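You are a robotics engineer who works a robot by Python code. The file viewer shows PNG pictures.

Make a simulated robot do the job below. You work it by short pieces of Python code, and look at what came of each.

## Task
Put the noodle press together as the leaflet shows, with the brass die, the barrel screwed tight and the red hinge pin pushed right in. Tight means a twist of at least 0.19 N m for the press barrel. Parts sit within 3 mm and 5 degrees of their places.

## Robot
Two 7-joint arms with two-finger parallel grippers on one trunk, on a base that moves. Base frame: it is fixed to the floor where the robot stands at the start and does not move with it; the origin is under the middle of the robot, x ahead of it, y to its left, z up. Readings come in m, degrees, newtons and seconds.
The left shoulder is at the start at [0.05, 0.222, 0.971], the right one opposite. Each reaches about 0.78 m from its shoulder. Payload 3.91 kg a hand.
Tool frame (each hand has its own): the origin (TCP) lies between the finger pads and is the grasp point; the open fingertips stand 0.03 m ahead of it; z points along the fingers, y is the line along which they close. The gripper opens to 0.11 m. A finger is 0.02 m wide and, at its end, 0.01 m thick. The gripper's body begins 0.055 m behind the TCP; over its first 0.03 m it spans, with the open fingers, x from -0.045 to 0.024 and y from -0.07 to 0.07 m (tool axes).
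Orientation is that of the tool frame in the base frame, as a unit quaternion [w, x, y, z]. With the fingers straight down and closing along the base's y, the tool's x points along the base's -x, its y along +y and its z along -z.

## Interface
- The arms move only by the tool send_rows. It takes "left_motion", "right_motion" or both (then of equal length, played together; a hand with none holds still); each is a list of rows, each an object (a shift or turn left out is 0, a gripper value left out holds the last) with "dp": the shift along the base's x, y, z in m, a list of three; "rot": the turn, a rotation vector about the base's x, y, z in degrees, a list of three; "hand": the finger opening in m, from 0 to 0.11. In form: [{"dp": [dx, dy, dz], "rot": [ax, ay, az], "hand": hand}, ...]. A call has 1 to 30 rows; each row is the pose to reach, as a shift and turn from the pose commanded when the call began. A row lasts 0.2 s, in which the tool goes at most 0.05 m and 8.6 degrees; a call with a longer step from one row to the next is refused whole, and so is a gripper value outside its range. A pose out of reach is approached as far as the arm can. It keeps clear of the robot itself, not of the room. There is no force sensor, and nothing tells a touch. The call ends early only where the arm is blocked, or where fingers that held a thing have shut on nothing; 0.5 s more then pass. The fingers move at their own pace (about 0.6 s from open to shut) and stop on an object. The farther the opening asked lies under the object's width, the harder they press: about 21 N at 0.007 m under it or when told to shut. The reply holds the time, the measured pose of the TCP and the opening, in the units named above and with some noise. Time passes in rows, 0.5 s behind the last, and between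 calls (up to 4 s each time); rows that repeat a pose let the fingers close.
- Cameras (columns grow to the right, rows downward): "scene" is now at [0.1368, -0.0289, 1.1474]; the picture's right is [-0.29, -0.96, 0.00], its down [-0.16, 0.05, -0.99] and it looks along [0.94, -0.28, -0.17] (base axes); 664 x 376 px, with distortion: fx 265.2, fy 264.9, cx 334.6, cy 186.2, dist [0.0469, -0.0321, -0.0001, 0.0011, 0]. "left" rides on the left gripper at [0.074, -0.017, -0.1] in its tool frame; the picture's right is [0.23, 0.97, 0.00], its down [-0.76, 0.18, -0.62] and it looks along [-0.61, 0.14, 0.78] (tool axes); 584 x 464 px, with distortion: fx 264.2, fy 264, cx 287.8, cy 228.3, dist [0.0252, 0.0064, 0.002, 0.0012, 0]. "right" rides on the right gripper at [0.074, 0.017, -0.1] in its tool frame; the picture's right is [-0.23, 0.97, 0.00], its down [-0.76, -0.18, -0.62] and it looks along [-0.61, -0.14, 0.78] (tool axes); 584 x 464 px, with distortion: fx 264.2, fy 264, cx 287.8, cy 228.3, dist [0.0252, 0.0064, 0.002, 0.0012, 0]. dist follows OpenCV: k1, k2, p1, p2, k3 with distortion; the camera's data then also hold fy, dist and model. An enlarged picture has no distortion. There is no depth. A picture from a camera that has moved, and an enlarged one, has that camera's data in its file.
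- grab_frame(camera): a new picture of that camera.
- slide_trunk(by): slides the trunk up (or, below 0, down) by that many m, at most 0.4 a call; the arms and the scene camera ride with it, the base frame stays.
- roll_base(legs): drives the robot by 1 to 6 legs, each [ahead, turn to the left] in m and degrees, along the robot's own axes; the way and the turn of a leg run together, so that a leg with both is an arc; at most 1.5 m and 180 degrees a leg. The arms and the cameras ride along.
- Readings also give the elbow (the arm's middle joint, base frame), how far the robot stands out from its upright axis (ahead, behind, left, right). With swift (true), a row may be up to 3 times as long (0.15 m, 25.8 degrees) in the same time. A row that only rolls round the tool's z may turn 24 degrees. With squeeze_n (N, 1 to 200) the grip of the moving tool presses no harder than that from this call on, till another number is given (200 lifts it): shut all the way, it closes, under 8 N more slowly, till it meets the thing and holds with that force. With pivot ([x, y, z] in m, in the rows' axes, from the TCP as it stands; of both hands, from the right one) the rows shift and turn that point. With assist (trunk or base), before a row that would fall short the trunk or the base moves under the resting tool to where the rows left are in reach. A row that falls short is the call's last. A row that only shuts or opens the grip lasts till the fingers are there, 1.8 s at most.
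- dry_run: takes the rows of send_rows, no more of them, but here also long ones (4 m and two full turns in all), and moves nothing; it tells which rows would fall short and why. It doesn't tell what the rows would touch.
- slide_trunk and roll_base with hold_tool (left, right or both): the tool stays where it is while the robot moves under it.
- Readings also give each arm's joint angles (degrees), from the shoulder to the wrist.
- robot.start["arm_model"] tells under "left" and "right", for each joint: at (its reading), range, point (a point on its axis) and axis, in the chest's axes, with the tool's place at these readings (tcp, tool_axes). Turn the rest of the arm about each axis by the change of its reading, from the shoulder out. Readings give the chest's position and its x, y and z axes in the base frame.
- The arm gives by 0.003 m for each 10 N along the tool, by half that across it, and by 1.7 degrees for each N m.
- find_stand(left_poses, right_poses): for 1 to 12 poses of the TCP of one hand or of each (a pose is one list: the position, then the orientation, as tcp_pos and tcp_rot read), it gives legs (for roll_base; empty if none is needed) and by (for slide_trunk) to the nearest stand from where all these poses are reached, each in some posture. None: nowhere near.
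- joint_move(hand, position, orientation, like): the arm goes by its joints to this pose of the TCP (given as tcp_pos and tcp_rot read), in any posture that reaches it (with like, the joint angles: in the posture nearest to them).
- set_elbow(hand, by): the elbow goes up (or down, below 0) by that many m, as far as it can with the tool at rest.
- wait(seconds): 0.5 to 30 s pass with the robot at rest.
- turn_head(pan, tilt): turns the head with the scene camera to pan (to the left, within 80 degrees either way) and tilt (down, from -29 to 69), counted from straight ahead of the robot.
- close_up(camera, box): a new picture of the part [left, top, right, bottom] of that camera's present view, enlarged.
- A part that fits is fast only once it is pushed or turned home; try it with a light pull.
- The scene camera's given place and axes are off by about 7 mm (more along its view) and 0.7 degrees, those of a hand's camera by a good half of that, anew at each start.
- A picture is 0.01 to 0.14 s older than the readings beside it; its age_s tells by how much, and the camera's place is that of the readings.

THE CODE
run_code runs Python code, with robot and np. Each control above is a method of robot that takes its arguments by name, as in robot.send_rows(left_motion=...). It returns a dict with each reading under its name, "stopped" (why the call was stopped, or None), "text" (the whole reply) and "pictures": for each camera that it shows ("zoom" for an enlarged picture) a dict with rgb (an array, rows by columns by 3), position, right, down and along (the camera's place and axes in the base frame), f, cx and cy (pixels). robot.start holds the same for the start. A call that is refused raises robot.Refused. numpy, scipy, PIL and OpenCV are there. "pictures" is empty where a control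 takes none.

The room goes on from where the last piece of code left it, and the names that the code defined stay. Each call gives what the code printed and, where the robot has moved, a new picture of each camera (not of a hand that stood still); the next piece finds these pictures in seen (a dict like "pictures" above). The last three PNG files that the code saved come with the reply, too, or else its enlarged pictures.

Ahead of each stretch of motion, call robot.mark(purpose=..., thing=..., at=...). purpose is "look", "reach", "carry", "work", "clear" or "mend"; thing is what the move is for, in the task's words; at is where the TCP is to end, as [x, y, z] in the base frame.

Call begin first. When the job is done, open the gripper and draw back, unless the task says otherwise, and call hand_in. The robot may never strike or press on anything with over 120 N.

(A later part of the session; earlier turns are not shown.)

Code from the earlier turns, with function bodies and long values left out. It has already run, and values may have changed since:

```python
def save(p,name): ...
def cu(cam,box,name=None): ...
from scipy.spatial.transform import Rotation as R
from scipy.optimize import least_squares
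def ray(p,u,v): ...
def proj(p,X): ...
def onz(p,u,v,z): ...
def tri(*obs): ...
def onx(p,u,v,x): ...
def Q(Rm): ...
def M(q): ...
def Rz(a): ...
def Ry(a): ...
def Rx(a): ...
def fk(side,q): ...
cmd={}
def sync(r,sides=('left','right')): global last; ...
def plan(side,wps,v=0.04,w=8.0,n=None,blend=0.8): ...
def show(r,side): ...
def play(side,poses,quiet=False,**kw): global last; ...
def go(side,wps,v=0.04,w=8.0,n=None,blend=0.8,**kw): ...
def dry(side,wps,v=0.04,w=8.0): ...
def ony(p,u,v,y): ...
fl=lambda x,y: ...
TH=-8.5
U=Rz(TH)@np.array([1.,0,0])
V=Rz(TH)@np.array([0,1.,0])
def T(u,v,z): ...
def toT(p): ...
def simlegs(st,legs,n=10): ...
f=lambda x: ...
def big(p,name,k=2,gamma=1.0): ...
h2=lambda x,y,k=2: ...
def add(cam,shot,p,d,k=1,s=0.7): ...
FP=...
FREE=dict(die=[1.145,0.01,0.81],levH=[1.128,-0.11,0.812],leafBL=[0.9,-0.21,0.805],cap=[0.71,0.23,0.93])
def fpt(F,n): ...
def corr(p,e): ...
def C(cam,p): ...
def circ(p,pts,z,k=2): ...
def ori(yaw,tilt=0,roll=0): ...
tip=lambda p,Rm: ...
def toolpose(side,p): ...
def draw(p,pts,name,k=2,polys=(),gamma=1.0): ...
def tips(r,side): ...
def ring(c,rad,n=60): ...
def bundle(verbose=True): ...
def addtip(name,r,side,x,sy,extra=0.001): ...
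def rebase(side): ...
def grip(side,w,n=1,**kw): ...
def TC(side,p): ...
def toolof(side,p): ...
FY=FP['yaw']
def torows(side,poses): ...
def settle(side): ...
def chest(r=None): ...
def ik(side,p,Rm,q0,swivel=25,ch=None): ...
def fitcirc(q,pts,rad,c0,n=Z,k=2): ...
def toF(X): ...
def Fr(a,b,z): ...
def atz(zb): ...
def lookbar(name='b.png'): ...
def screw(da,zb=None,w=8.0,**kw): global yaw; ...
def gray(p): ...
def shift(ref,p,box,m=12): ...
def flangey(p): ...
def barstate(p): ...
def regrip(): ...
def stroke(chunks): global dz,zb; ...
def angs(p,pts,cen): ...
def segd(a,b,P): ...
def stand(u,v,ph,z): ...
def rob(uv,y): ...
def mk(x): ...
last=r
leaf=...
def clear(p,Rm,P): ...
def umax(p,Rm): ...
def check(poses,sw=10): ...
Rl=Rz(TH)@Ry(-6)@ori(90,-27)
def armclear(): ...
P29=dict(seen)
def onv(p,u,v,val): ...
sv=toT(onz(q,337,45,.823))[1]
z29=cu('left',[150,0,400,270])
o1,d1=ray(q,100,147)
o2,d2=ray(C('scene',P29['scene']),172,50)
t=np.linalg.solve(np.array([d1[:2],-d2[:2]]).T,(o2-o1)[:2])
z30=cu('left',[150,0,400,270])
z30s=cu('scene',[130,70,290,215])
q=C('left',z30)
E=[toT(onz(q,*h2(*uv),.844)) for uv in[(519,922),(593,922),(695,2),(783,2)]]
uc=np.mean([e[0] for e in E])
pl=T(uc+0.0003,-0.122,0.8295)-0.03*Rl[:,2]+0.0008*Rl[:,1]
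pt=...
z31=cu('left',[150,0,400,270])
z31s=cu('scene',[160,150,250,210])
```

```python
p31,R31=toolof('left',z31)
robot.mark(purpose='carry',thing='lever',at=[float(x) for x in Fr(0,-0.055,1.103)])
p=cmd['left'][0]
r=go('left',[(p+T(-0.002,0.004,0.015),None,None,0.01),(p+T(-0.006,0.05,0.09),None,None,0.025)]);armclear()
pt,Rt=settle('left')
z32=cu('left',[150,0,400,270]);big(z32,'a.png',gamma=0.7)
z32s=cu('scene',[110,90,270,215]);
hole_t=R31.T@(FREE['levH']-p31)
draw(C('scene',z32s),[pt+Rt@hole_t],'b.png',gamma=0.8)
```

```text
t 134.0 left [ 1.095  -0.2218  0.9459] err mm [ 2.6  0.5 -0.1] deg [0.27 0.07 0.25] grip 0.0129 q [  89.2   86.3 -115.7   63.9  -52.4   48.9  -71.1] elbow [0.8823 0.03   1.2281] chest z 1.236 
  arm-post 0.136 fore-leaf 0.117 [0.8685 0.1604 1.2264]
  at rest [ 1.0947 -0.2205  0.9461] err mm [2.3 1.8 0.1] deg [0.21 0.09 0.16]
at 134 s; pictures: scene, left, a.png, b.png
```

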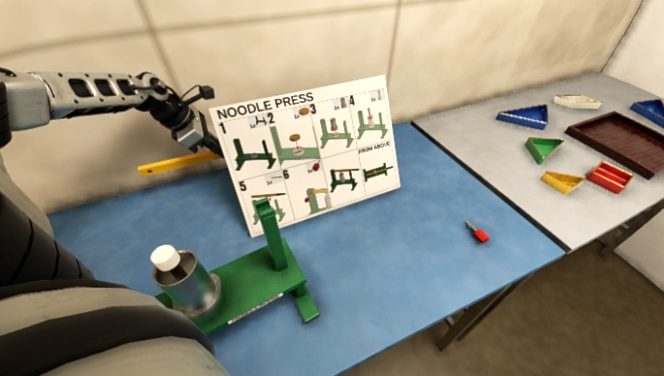

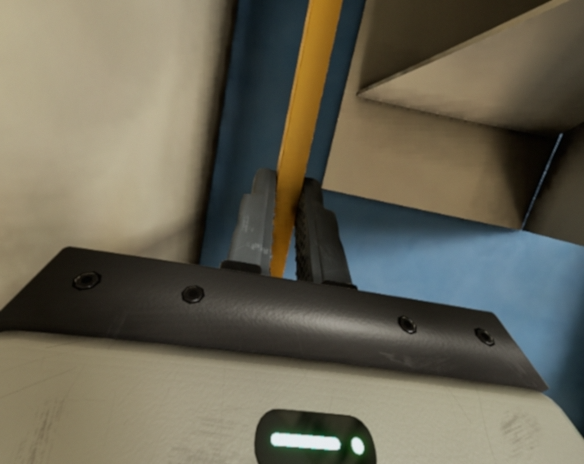

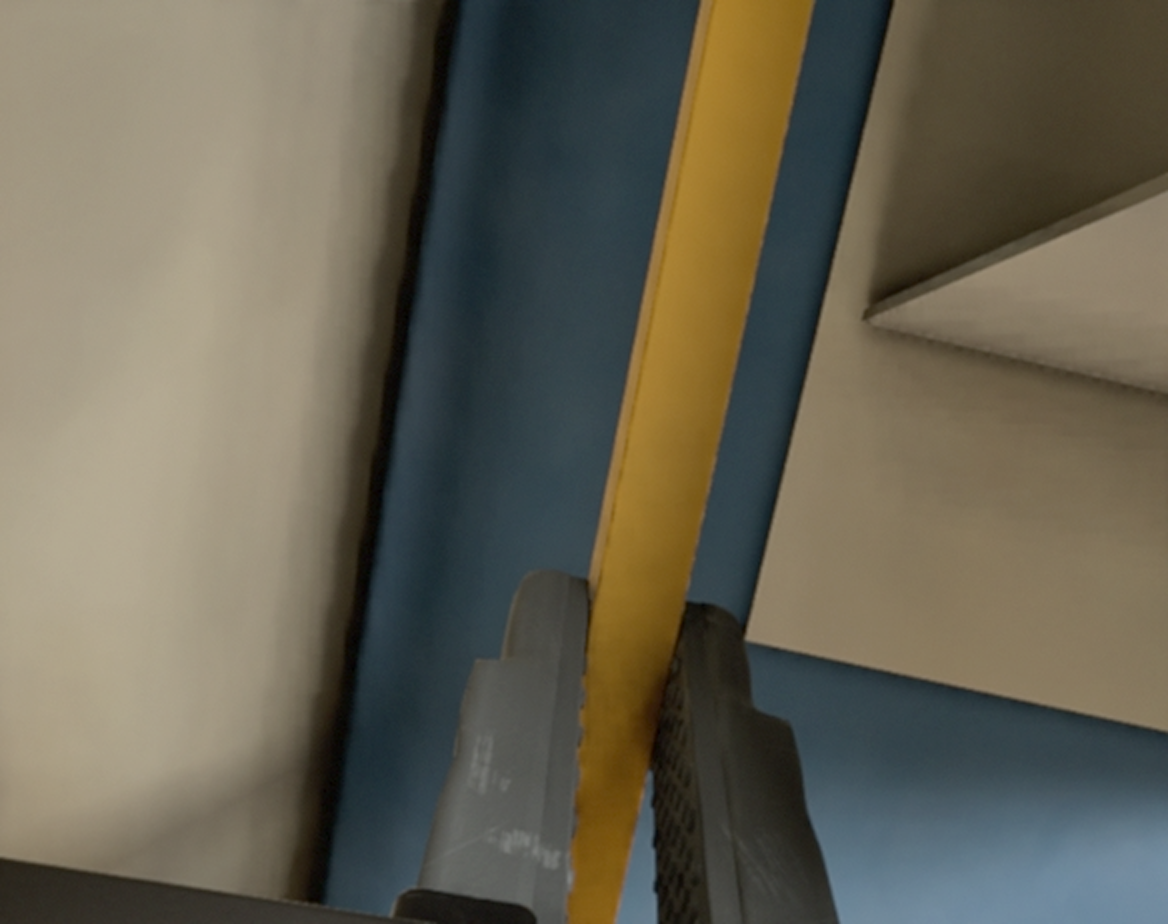

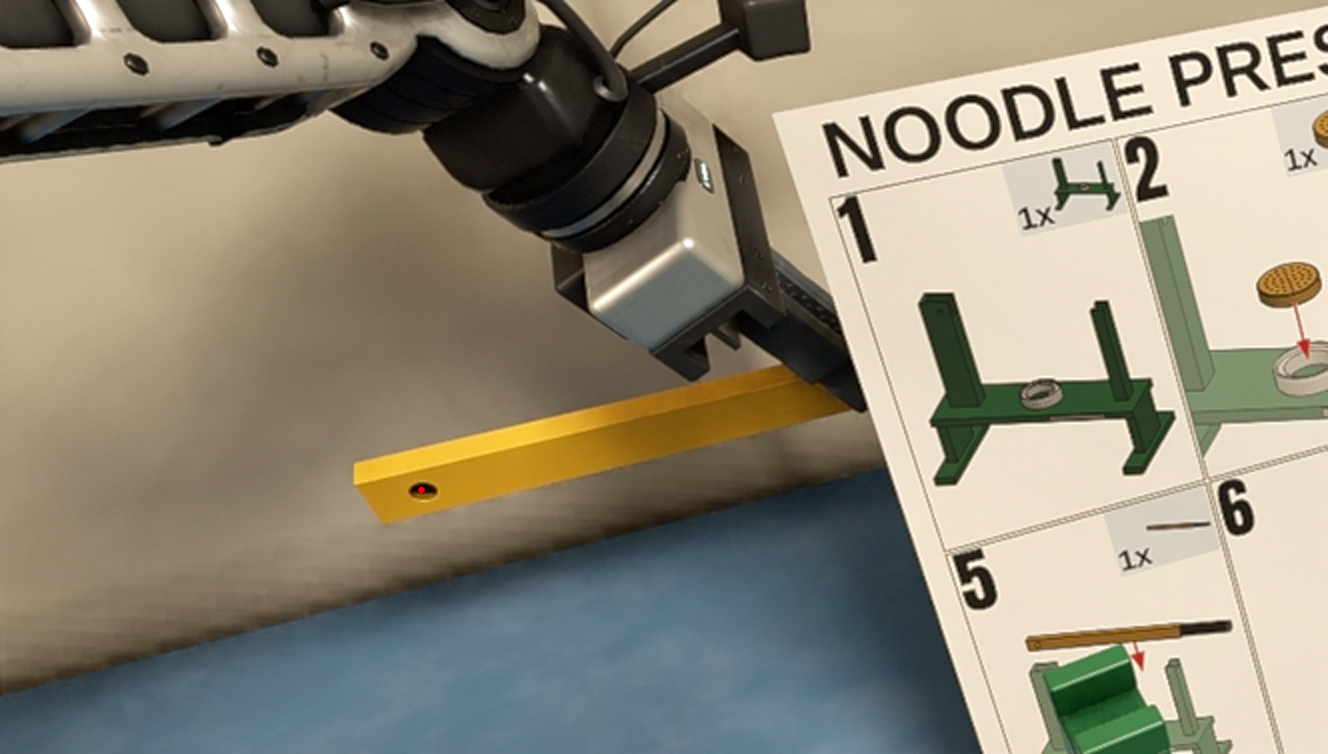

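```python
Rv=ori(90+FY,-27)
wp=[(T(1.112,-0.02,1.06),None,None),(T(1.09,-0.02,1.185),Rz(TH)@Ry(-4)@ori(90,-27),None),(T(0.98,-0.03,1.19),Rz(TH+3)@Ry(-2)@ori(90,-27),None),(T(0.865,-0.04,1.17),Rv,None)]
poses=plan('left',wp,v=0.035,blend=1.0)
lev_t=np.array([R31.T@(T(1.1235,0.076-s,0.832)-p31) for s in np.linspace(0,0.4,21)])
for p,Rm,h in poses:
    Lp=p+lev_t@Rm.T;print(toT(p).round(3),'lever-leaf %.3f hand-leaf %.3f umax %.3f'%(segd(Lp[0],Lp[-1],leaf),clear(p,Rm,leaf),max(umax(p,Rm),(Lp@U).max()+.013)))
d=dry('left',wp)
```

```text
[ 1.113 -0.053  0.962] lever-leaf 0.141 hand-leaf 0.042 umax 1.171
[ 1.113 -0.042  0.994] lever-leaf 0.126 hand-leaf 0.040 umax 1.170
[ 1.112 -0.031  1.026] lever-leaf 0.112 hand-leaf 0.041 umax 1.170
[ 1.111 -0.023  1.059] lever-leaf 0.096 hand-leaf 0.052 umax 1.168
[ 1.106 -0.02   1.092] lever-leaf 0.079 hand-leaf 0.045 umax 1.164
[ 1.101 -0.02   1.125] lever-leaf 0.070 hand-leaf 0.037 umax 1.159
[ 1.094 -0.02   1.158] lever-leaf 0.076 hand-leaf 0.052 umax 1.153
[ 1.077 -0.021  1.179] lever-leaf 0.079 hand-leaf 0.067 umax 1.136
[ 1.049 -0.024  1.187] lever-leaf 0.074 hand-leaf 0.073 umax 1.108
[ 1.015 -0.027  1.188] lever-leaf 0.073 hand-leaf 0.075 umax 1.074
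[ 0.982 -0.03   1.188] lever-leaf 0.080 hand-leaf 0.075 umax 1.041
[ 0.948 -0.033  1.184] lever-leaf 0.095 hand-leaf 0.081 umax 1.008
[ 0.915 -0.036  1.179] lever-leaf 0.114 hand-leaf 0.097 umax 0.976
[ 0.882 -0.039  1.173] lever-leaf 0.138 hand-leaf 0.121 umax 0.943
[ 0.865 -0.04   1.17 ] lever-leaf 0.150 hand-leaf 0.134 umax 0.926
every row is in reach
at 134 s; pictures: scene
```

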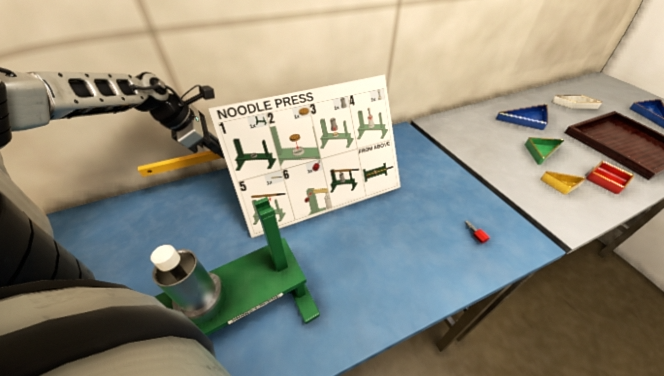

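```python
r=play('left',poses)
r=robot.roll_base(legs=[[-0.08,57.0]],hold_tool='left');last=r;print(r['stopped']);show(r,'left');rebase('left');rebase('right')
print(toT(np.array(r['chest position'])),r['robot x, y, heading'][2]-TH)
r=robot.turn_head(pan=8,tilt=42);last=r
```

```text
t 137.3 left [ 0.8507 -0.1683  1.17  ] err mm [ 1.1 -0.9  0. ] deg [ 0.24 -0.16  0.06] grip 0.0129 q [119.1 117.5 -83.6 130.4 -74.2  96.6  -8. ] elbow [0.8038 0.151  1.1811] chest z 1.2356 
None
t 146.2 left [ 0.8509 -0.1629  1.1688] err mm [ 1.3  4.5 -1.2] deg [0.19 0.01 0.44] grip 0.0129 q [101.8  10.7 -89.8  58.5 -66.5  75.6 -34.2] elbow [0.6875 0.1552 1.2964] chest z 1.2356 
[0.3118 0.0074 1.2356] -1.5
at 147 s; pictures: scene, right, left
```

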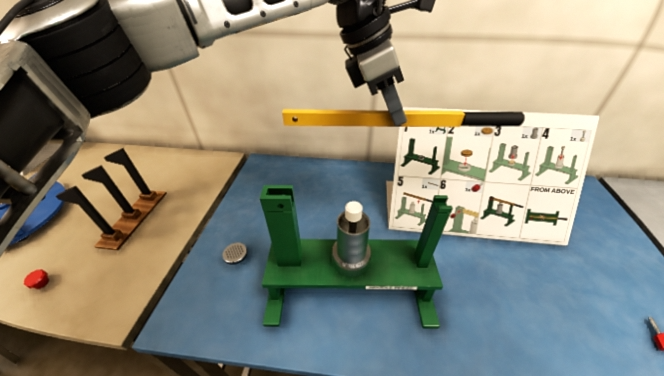

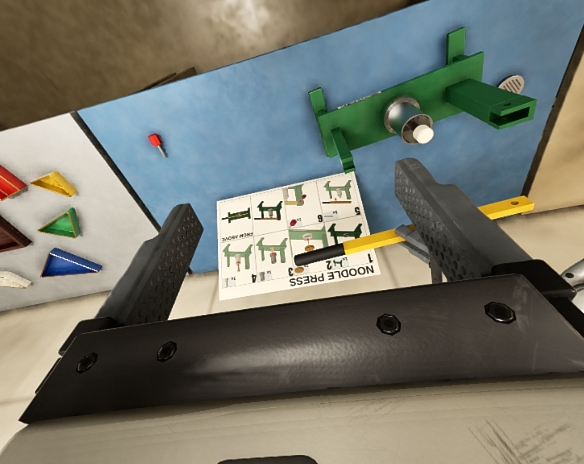

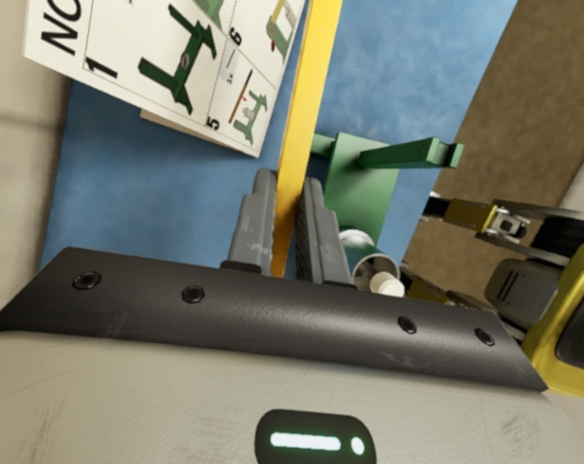

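```python
P33=dict(seen)
end_t=lev_t[0].copy();end_t[1]=0;dir_t=lev_t[-1]-lev_t[0];dir_t[1]=0;dir_t/=np.linalg.norm(dir_t);print(lev_t[0],lev_t[-1],dir_t,Rv@dir_t)
al=np.degrees(np.arctan2(dir_t[2],dir_t[0]));print(al)
Rv=ori(90+FY,-al)
pt,Rt=settle('left');cmd['left'][0]=pt.copy();cmd['left'][1]=Rt
def levtcp(a,b,zc): return Fr(a,b,zc)-Rv@end_t
tg=levtcp(0,0.126,1.0946+0.008+0.012)
r=go('left',[(tg+[0.01,0,0.022],Rv,None),(tg,Rv,None,0.012)],v=0.03)
def levlook():
    global pt,Rt,zA,zB,zC
    pt,Rt=settle('left');e=pt+Rt@end_t;print('end',toF(e),'far',toF(e+0.265*Rt@dir_t))
    up=np.cross(Rt[:,1],Rt@dir_t);up*=np.sign(up[2])
    cs=[e+0.0068*s*Rt[:,1]+0.012*t*up for s in(-1,1) for t in(-1,1)]+[fpt(FP,n) for n in('pFL','pFR','pBL','pBR','hF')]
    zA=cu('scene',[240,155,325,220]);draw(C('scene',zA),cs,'a.png',gamma=0.7)
    zB=cu('right',[485,85,565,150]);draw(C('right',zB),cs,'b.png',gamma=0.7)
    zC=cu('left',[190,0,420,240]);draw(C('left',zC),[fpt(FP,n) for n in('sFL','sFR','sBL','sBR','bFR','bBR')],'c.png',gamma=0.7)
levlook()
```

```text
[-0.1751 -0.0001 -0.0636] [ 0.1805 -0.001   0.1195] [0.8891 0.     0.4578] [-0.0426 -0.9991 -0.0042]
27.243362047059463
  at rest [ 0.8506 -0.1613  1.1701] err mm [-0.3  1.6  1.3] deg [0.04 0.12 0.1 ]
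t 149.5 left [ 0.7223 -0.1512  1.1374] err mm [ 0.9 -1.3 -0.8] deg [ 0.07 -0.14 -0.19] grip 0.0129 q [103.1  23.2 -92.5  99.  -74.4  63.8  -7.6] elbow [0.683  0.2209 1.2979] chest z 1.2356 
  at rest [ 0.7208 -0.1497  1.137 ] err mm [-0.6  0.1 -1.2] deg [ 0.15 -0.2  -0.05]
end [-0.0004  0.1262  1.1139] far [-0.0006 -0.1388  1.1132]
at 149 s; pictures: scene, left, a.png, b.png, c.png
```

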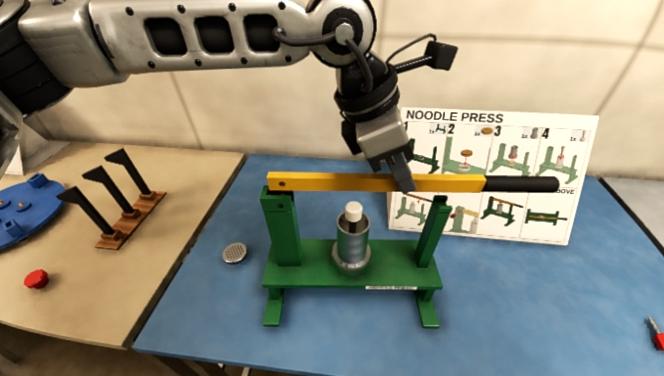

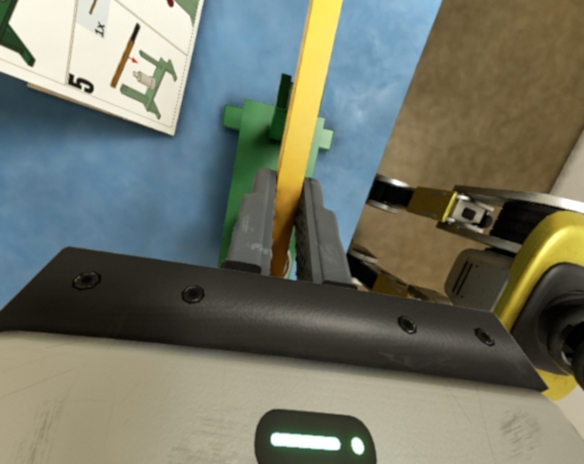

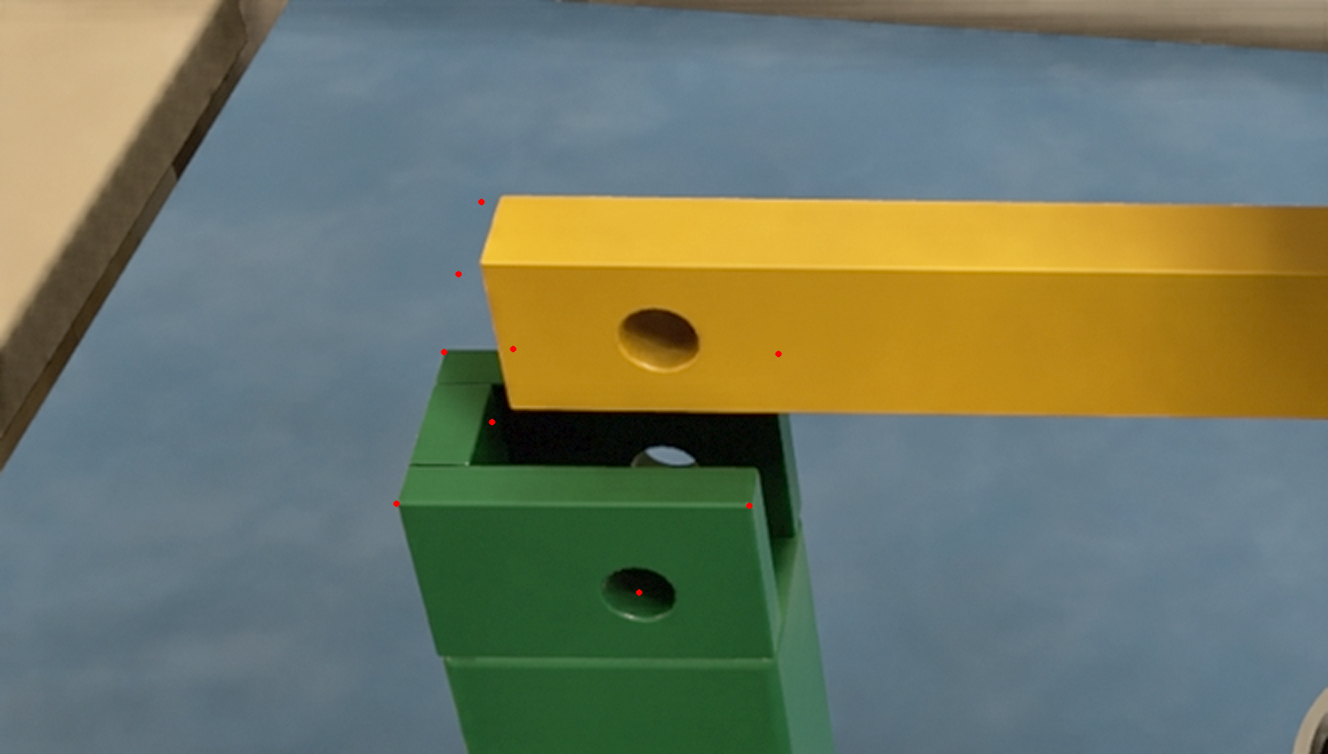

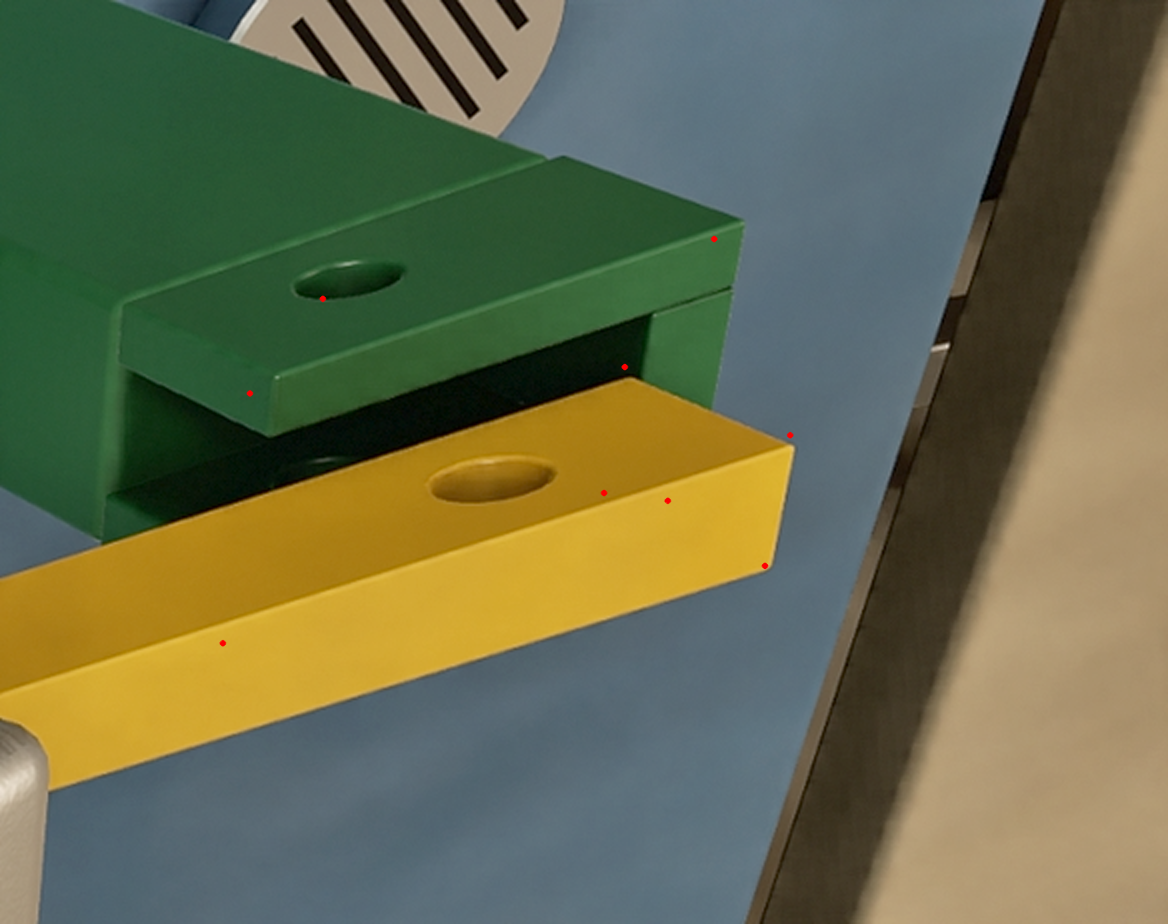

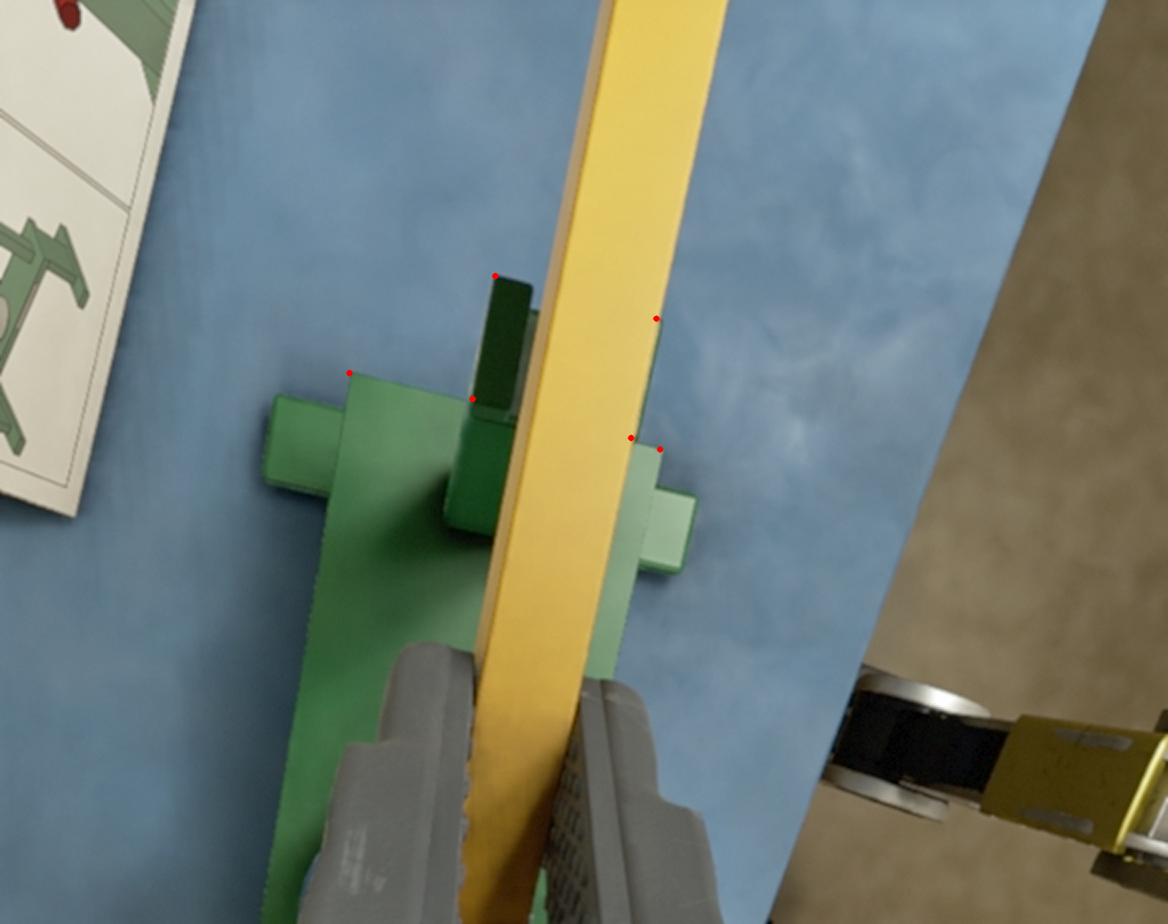

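```python
def align(q,known,k=2):
    """shift the camera sideways so that known points fit"""
    X=np.array([x for x,_ in known]);uv=np.array([h2(*u,k) for _,u in known])
    def mk(e):
        w=dict(q);w['position']=q['position']+1e-3*(e[0]*q['right']+e[1]*q['down']);return w
    s=least_squares(lambda e:(proj(mk(e),X)-uv).ravel(),[0.,0.]);print('   align',s.x.round(2),np.abs(s.fun).max().round(1));return mk(s.x)
K=lambda d:[(fpt(FP,n),uv) for n,uv in d.items()]
qa=align(C('scene',zA),K(dict(pFL=(399,504),pBL=(446,350),pFR=(753,506),hF=(639,594))))
qb=align(C('right',zB),K(dict(pFL=(745,221),pFR=(277,377),hF=(349,280))))
for n,a,b in[('TB',(501,195),(772,570)),('TF',(481,265),(794,446)),('BF',(510,409),(632,377)),('hole',(659,340),(492,480))]:
    X,e=tri((qa,*h2(*a)),(qb,*h2(*b)));print(n,toF(X),np.round(e,4))
q=C('left',zC)
zt_=toF(pt+Rt@(end_t+0.265*dir_t))[2]+0.012
print('lever top edges',[toF(onz(q,*h2(*uv),zt_))[:2] for uv in[(615,2),(728,2),(487,650),(583,680)]],'bottom back',toF(onz(q,*h2(600,2),zt_-.024))[:2],toF(onz(q,*h2(474,650),zt_-.024))[:2])
print('fork',[toF(onz(q,*h2(*uv),FP['zs']))[:2] for uv in[(494,275),(534,285),(661,321)]],'bench',[toF(onz(q,*h2(*uv),FP['zb']))[:2] for uv in[(351,372),(662,450),(260,922)]])
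```

```text
align [-0.31 -0.06] 1.1
   align [-3.04  1.84] 1.1
TB [0.0082 0.1245 1.1257] [0.0001 0.0001]
TF [-0.0047  0.1244  1.1254] [0.0002 0.0002]
BF [-0.0047  0.1247  1.1018] [0.0001 0.0001]
hole [-0.0048  0.1046  1.1136] [0. 0.]
lever top edges [array([ 0.0065, -0.1568]), array([-0.0064, -0.1602]), array([ 0.0067, -0.0824]), array([-0.0063, -0.0812])] bottom back [ 0.0068 -0.1699] [ 0.0069 -0.0825]
fork [array([ 0.0138, -0.1419]), array([ 0.0072, -0.142 ]), array([-0.0146, -0.1416])] bench [array([ 0.0493, -0.16  ]), array([-0.0506, -0.1595]), array([0.0498, 0.0167])]
at 149 s; pictures: none, as the robot has not moved
```

```python
Af=Rz(FY)
def nudge(side,d,rot=(0,0,0),v=0.004,**kw):
    return go(side,[(cmd[side][0]+Af@np.array(d),R.from_rotvec(Af@np.array(rot,float),degrees=True).as_matrix()@cmd[side][1],None)],v=v,**kw)
r=nudge('left',[-0.00085,0.0033,-0.005],[0,0,0.26])
levlook()
```

```text
t 150.9 left [ 0.7213 -0.1477  1.1339] err mm [ 0.6 -1.2  0.7] deg [ 0.07 -0.14 -0.45] grip 0.0129 q [102.8  24.  -92.8 100.1 -74.9  63.4  -7.4] elbow [0.6847 0.2259 1.2971] chest z 1.2356 
  at rest [ 0.7212 -0.1463  1.1343] err mm [0.5 0.2 1.1] deg [ 0.04 -0.21 -0.34]
end [0.     0.1296 1.1108] far [-0.0003 -0.1354  1.1106]
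at 151 s; pictures: scene, left, a.png, b.png, c.png
```

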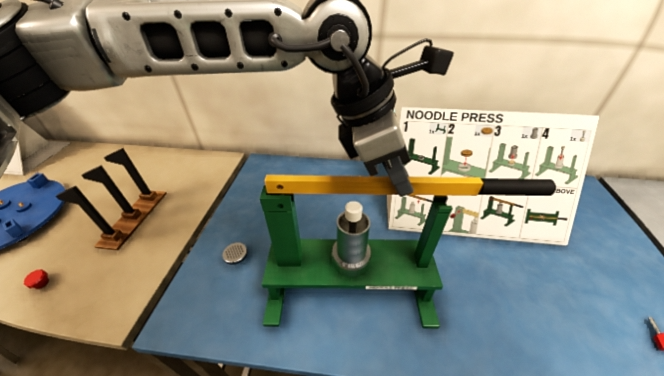

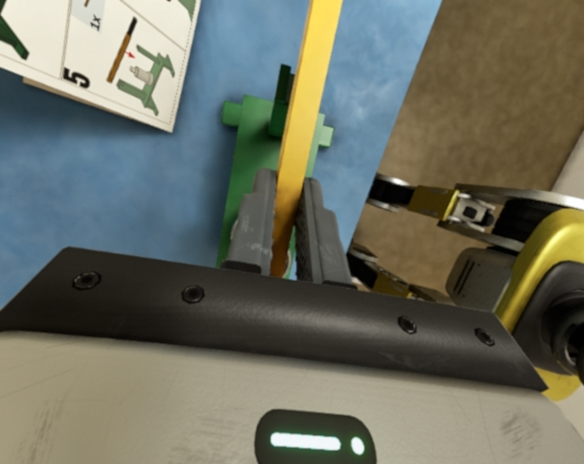

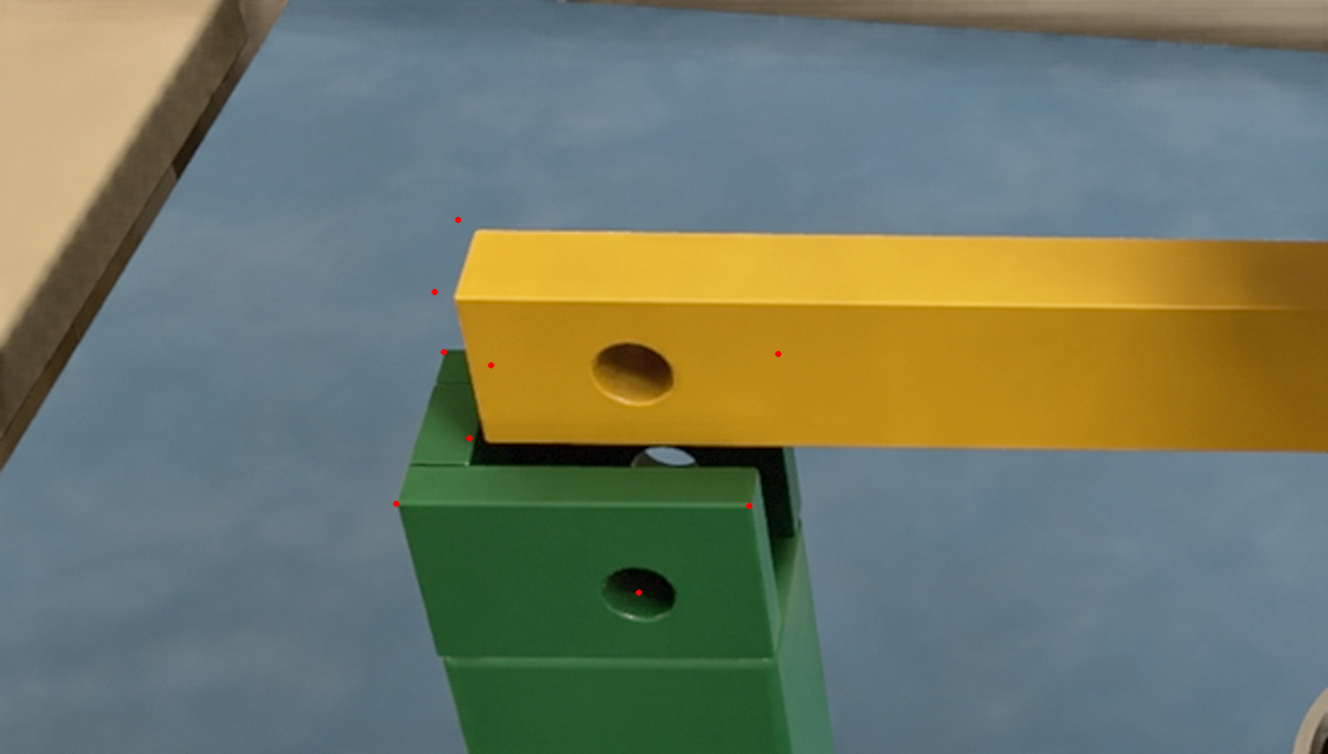

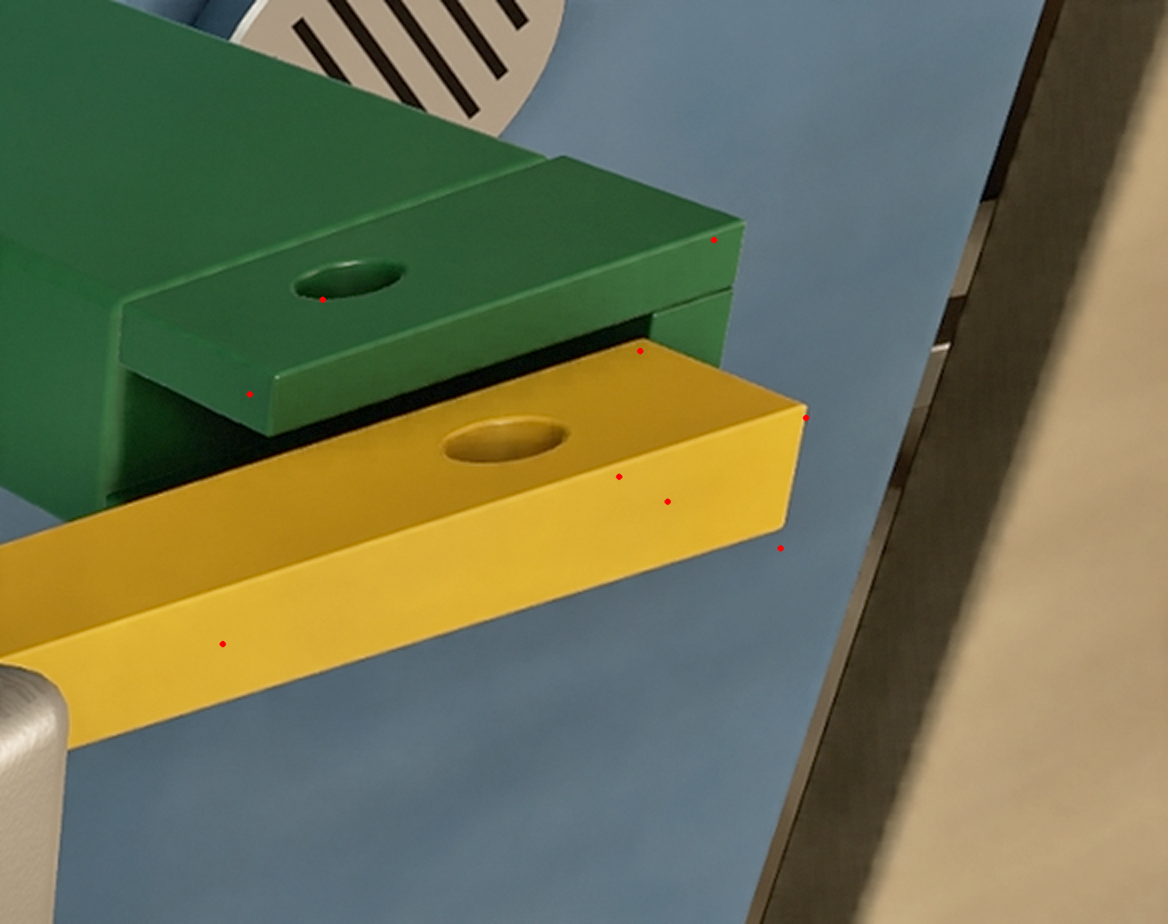

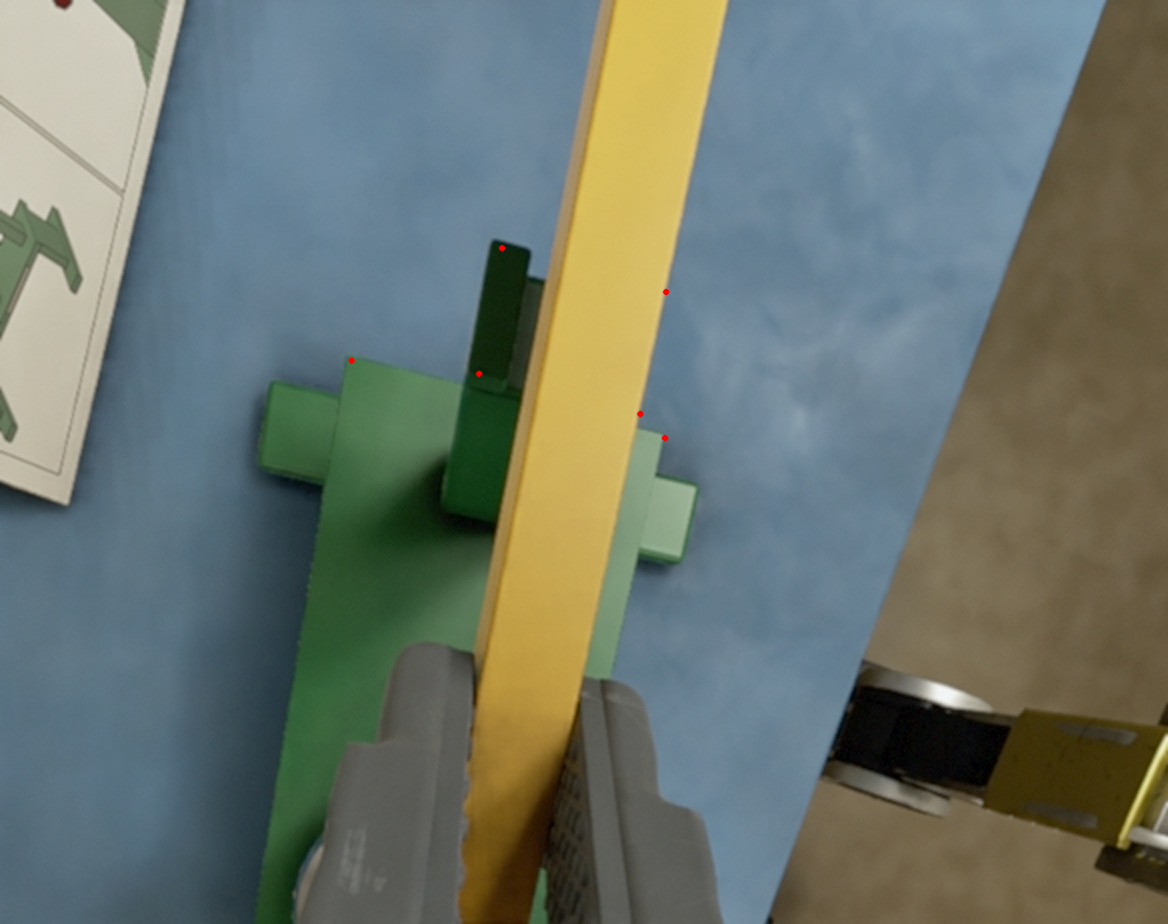

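```python
qa=align(C('scene',zA),K(dict(pFL=(399,504),pBL=(446,350),pFR=(753,506),hF=(639,594))))
qb=align(C('right',zB),K(dict(pFL=(745,221),pFR=(277,377),hF=(349,280))))
Xs={}
for n,a,b in[('TB',(476,229),(784,528)),('TF',(455,298),(806,405)),('BF',(485,442),(644,338)),('hole',(634,374),(506,440))]:
    X,e=tri((qa,*h2(*a)),(qb,*h2(*b)));Xs[n]=toF(X);print(n,toF(X),np.round(e,4))
q=C('left',zC)
fo=[toF(onz(q,*h2(*uv),FP['zs']+.002))[0] for uv in[(492,239),(532,249)]];print(fo)
zt_=toF(pt+Rt@(end_t+0.265*dir_t))[2]+0.012
lv=np.mean([toF(onz(q,*h2(*uv),zt_))[0] for uv in[(615,2),(728,2),(487,650),(583,680)]])
ea=(Xs['TB'][0]+Xs['TF'][0])/2;fa=lv-(np.mean(fo)-0.0109);print('end a',ea,'fork a',fa)
if abs(ea)<0.001:
    rz=np.degrees((ea-fa)/0.26);da=-(fa+(ea-fa)*0.075/0.26)
    r=nudge('left',[da,0,-0.001],[0,0,rz],quiet=True)
    r=nudge('left',[0,0,-0.015],v=0.004)
    levlook()
```

```text
align [-0.33 -0.05] 1.1
   align [-3.05  1.94] 1.1
TB [0.0063 0.1278 1.1218] [0. 0.]
TF [-0.0064  0.1277  1.1216] [0. 0.]
BF [-0.0063  0.1282  1.0977] [0.0001 0.0001]
hole [-0.0066  0.1079  1.1097] [0. 0.]
[np.float64(0.015441128605816937), np.float64(0.0090001398409401)]
end a -5.174011252633394e-05 fork a -0.000979275244186634
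t 152.9 left [ 0.7199 -0.1478  1.1178] err mm [-1.5 -1.3  0.6] deg [ 0.17 -0.09 -0.09] grip 0.013 q [102.6  24.2 -95.3 101.  -75.8  60.8  -6.8] elbow [0.6817 0.2247 1.2922] chest z 1.2352 
  at rest [ 0.7202 -0.1454  1.1174] err mm [-1.2  1.1  0.3] deg [ 0.17 -0.13 -0.03]
end [-0.0027  0.1304  1.0944] far [-0.0007 -0.1346  1.0936]
at 153 s; pictures: scene, left, a.png, b.png, c.png
```

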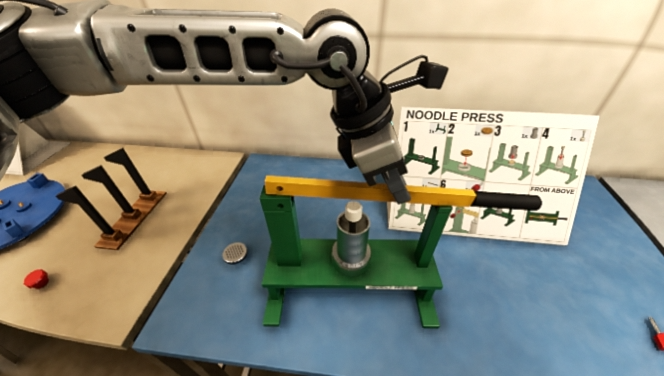

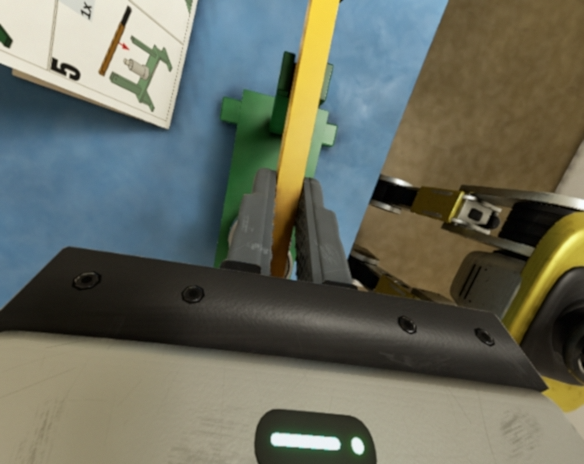

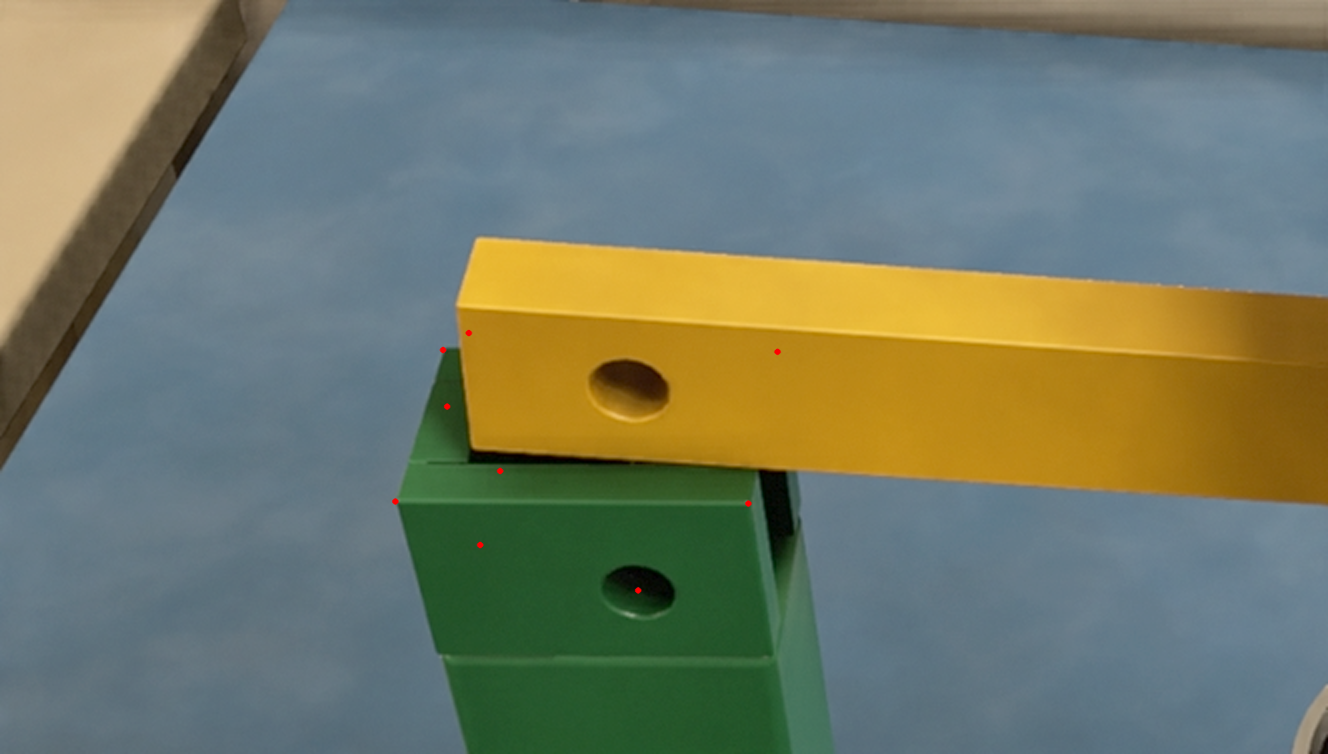

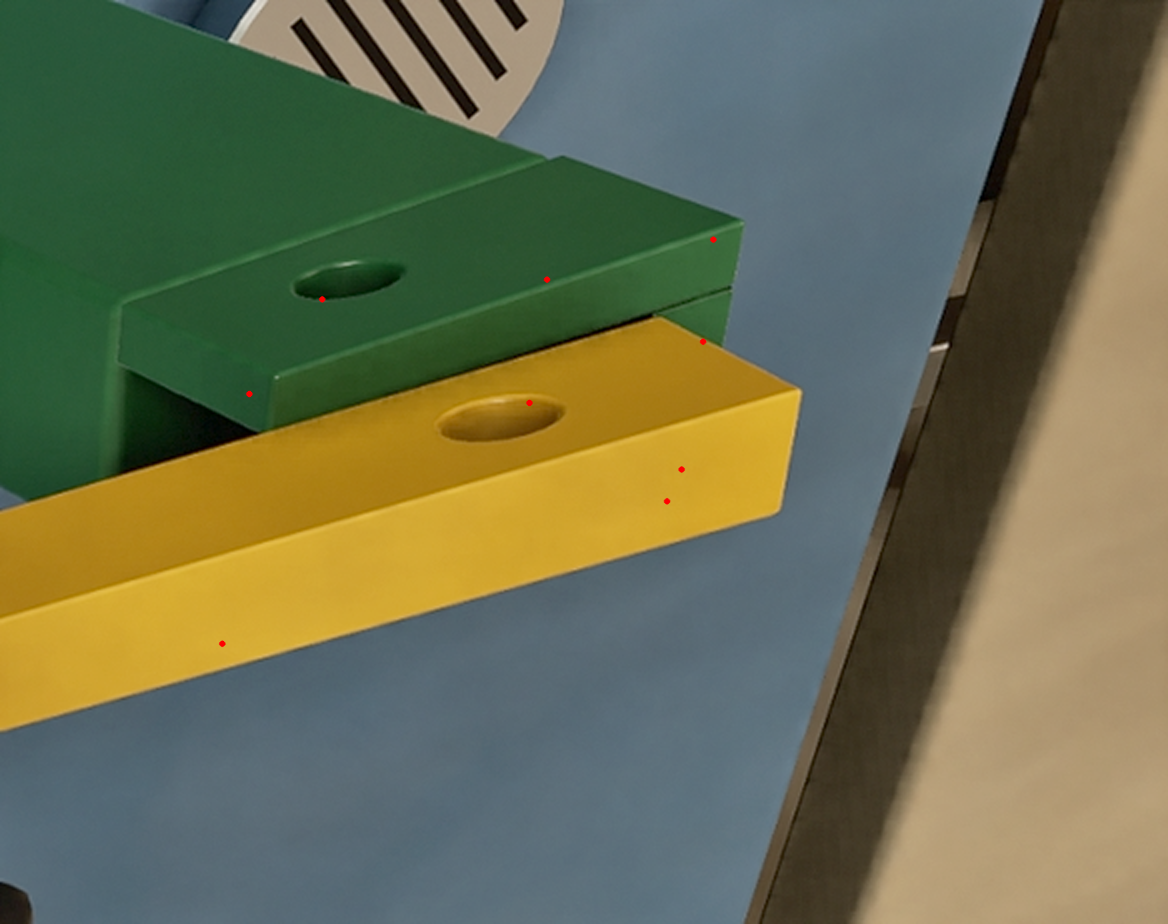

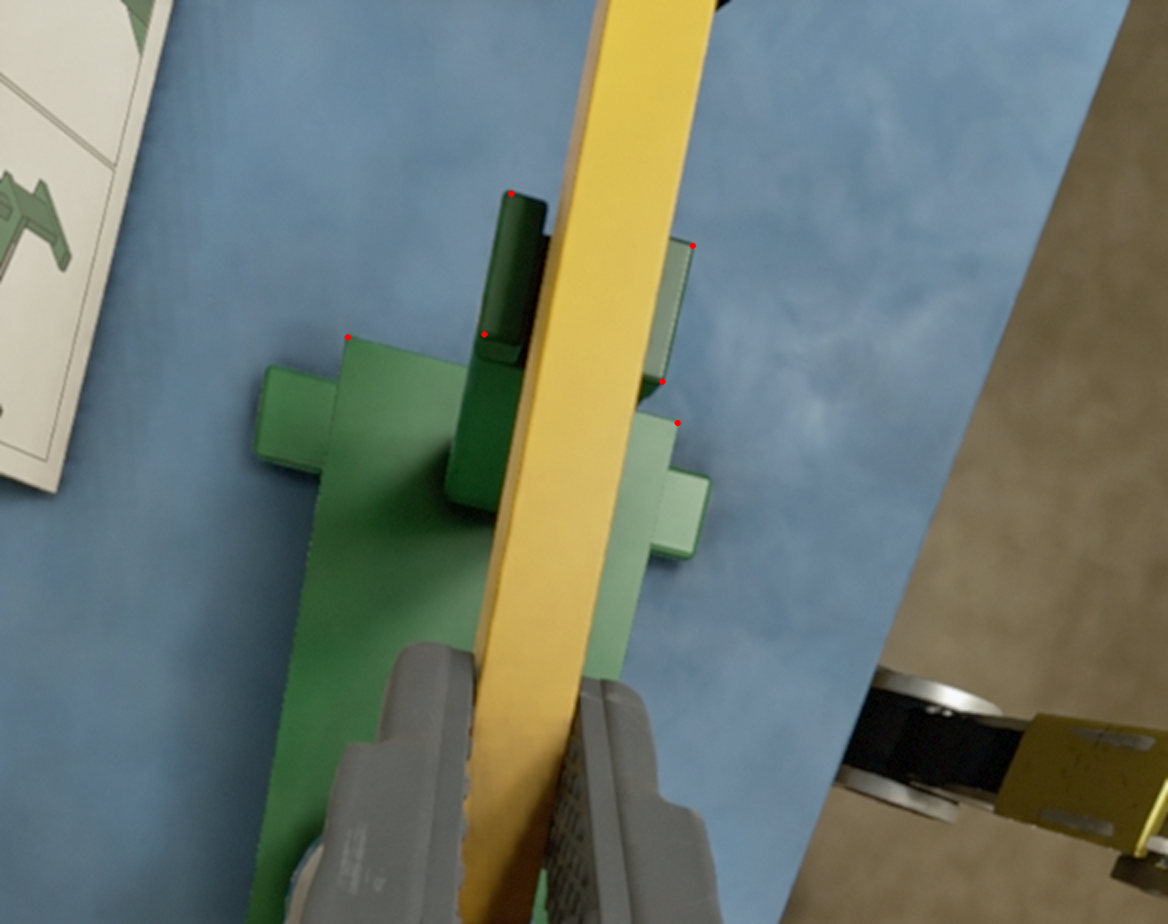

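```python
qa=align(C('scene',zA),K(dict(pFL=(398,502),pBL=(445,348),hF=(639,592))))
qb=align(C('right',zB),K(dict(pFL=(744,221),pFR=(276,377),hF=(349,280))))
for n,a,b in[('TB',(477,237),(779,512)),('TF',(457,305),(801,390)),('BF',(471,449),(662,317)),('hole',(629,390),(502,417))]:
    X,e=tri((qa,*h2(*a)),(qb,*h2(*b)));Xs[n]=toF(X);print(n,toF(X),np.round(e,4))
def line(q1,a1,b1,q2,a2,b2):
    o1,d=ray(q1,*h2(*a1));_,e=ray(q1,*h2(*b1));n1=np.cross(d,e)
    o2,d=ray(q2,*h2(*a2));_,e=ray(q2,*h2(*b2));n2=np.cross(d,e)
    bb_=Af[:,1];return [toF(np.linalg.solve(np.array([n1,n2,bb_]),[n1@o1,n2@o2,bb_@Fr(0,b,0)])) for b in(0.128,0.094,0.06)]
print('bottom front',line(qa,(471,449),(1326,504),qb,(662,317),(0,511)))
print('top back',line(qa,(477,237),(1326,296),qb,(779,512),(0,730)))
print('slot edges',toF(onz(qa,*h2(600,464),FP['zp'])),toF(onz(qb,*h2(651,315),FP['zp'])),toF(onz(qb,*h2(271,436),FP['zp'])),toF(onz(qa,*h2(470,463),FP['zp'])))
```

```text
align [-0.29 -0.07] 1.0
   align [-3.04  1.9 ] 1.0
TB [0.0044 0.1271 1.1218] [0. 0.]
TF [-0.0083  0.1269  1.1218] [0. 0.]
BF [-0.0082  0.1294  1.0979] [0. 0.]
hole [-0.0085  0.1082  1.1083] [0. 0.]
bottom front [array([-0.0082,  0.128 ,  1.0979]), array([-0.0084,  0.094 ,  1.0953]), array([-0.0085,  0.06  ,  1.0926])]
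top back [array([0.0045, 0.128 , 1.1217]), array([0.0045, 0.094 , 1.1188]), array([0.0046, 0.06  , 1.116 ])]
slot edges [-0.0072  0.114   1.0946] [-0.007   0.1306  1.0946] [-0.0075  0.0942  1.0946] [-0.0072  0.1303  1.0946]
at 153 s; pictures: none, as the robot has not moved
```

```python
robot.mark(purpose='mend',thing='lever',at=[float(x) for x in Fr(0,-0.053,1.103)])
def about(side,piv,d,rot,n,**kw):
    p0,R0,h=cmd[side];poses=[]
    for i in range(1,n+1):
        Rr_=R.from_rotvec(Af@np.array(rot,float)*i/n,degrees=True).as_matrix()
        poses.append((piv+Rr_@(p0-piv)+Af@np.array(d)*i/n,Rr_@R0,h))
    return play(side,poses,**kw)
gp=lambda:cmd['left'][0]+0.022*cmd['left'][1][:,2]
r=about('left',gp(),[0.0008,-0.001,0.001],[0,0,-0.37],2)
levlook()
```

```text
t 153.5 left [ 0.7221 -0.1485  1.119 ] err mm [-0.1 -0.9  0.8] deg [-0.08  0.02 -0.33] grip 0.0129 q [102.4  24.  -95.  100.5 -75.4  60.9  -7.7] elbow [0.6822 0.2247 1.2926] chest z 1.2352 
  at rest [ 0.7211 -0.147   1.1194] err mm [-1.2  0.6  1.2] deg [-0.11 -0.03 -0.18]
end [-0.0002  0.1288  1.0954] far [-0.0006 -0.1362  1.0959]
at 154 s; pictures: scene, a.png, b.png, c.png
```

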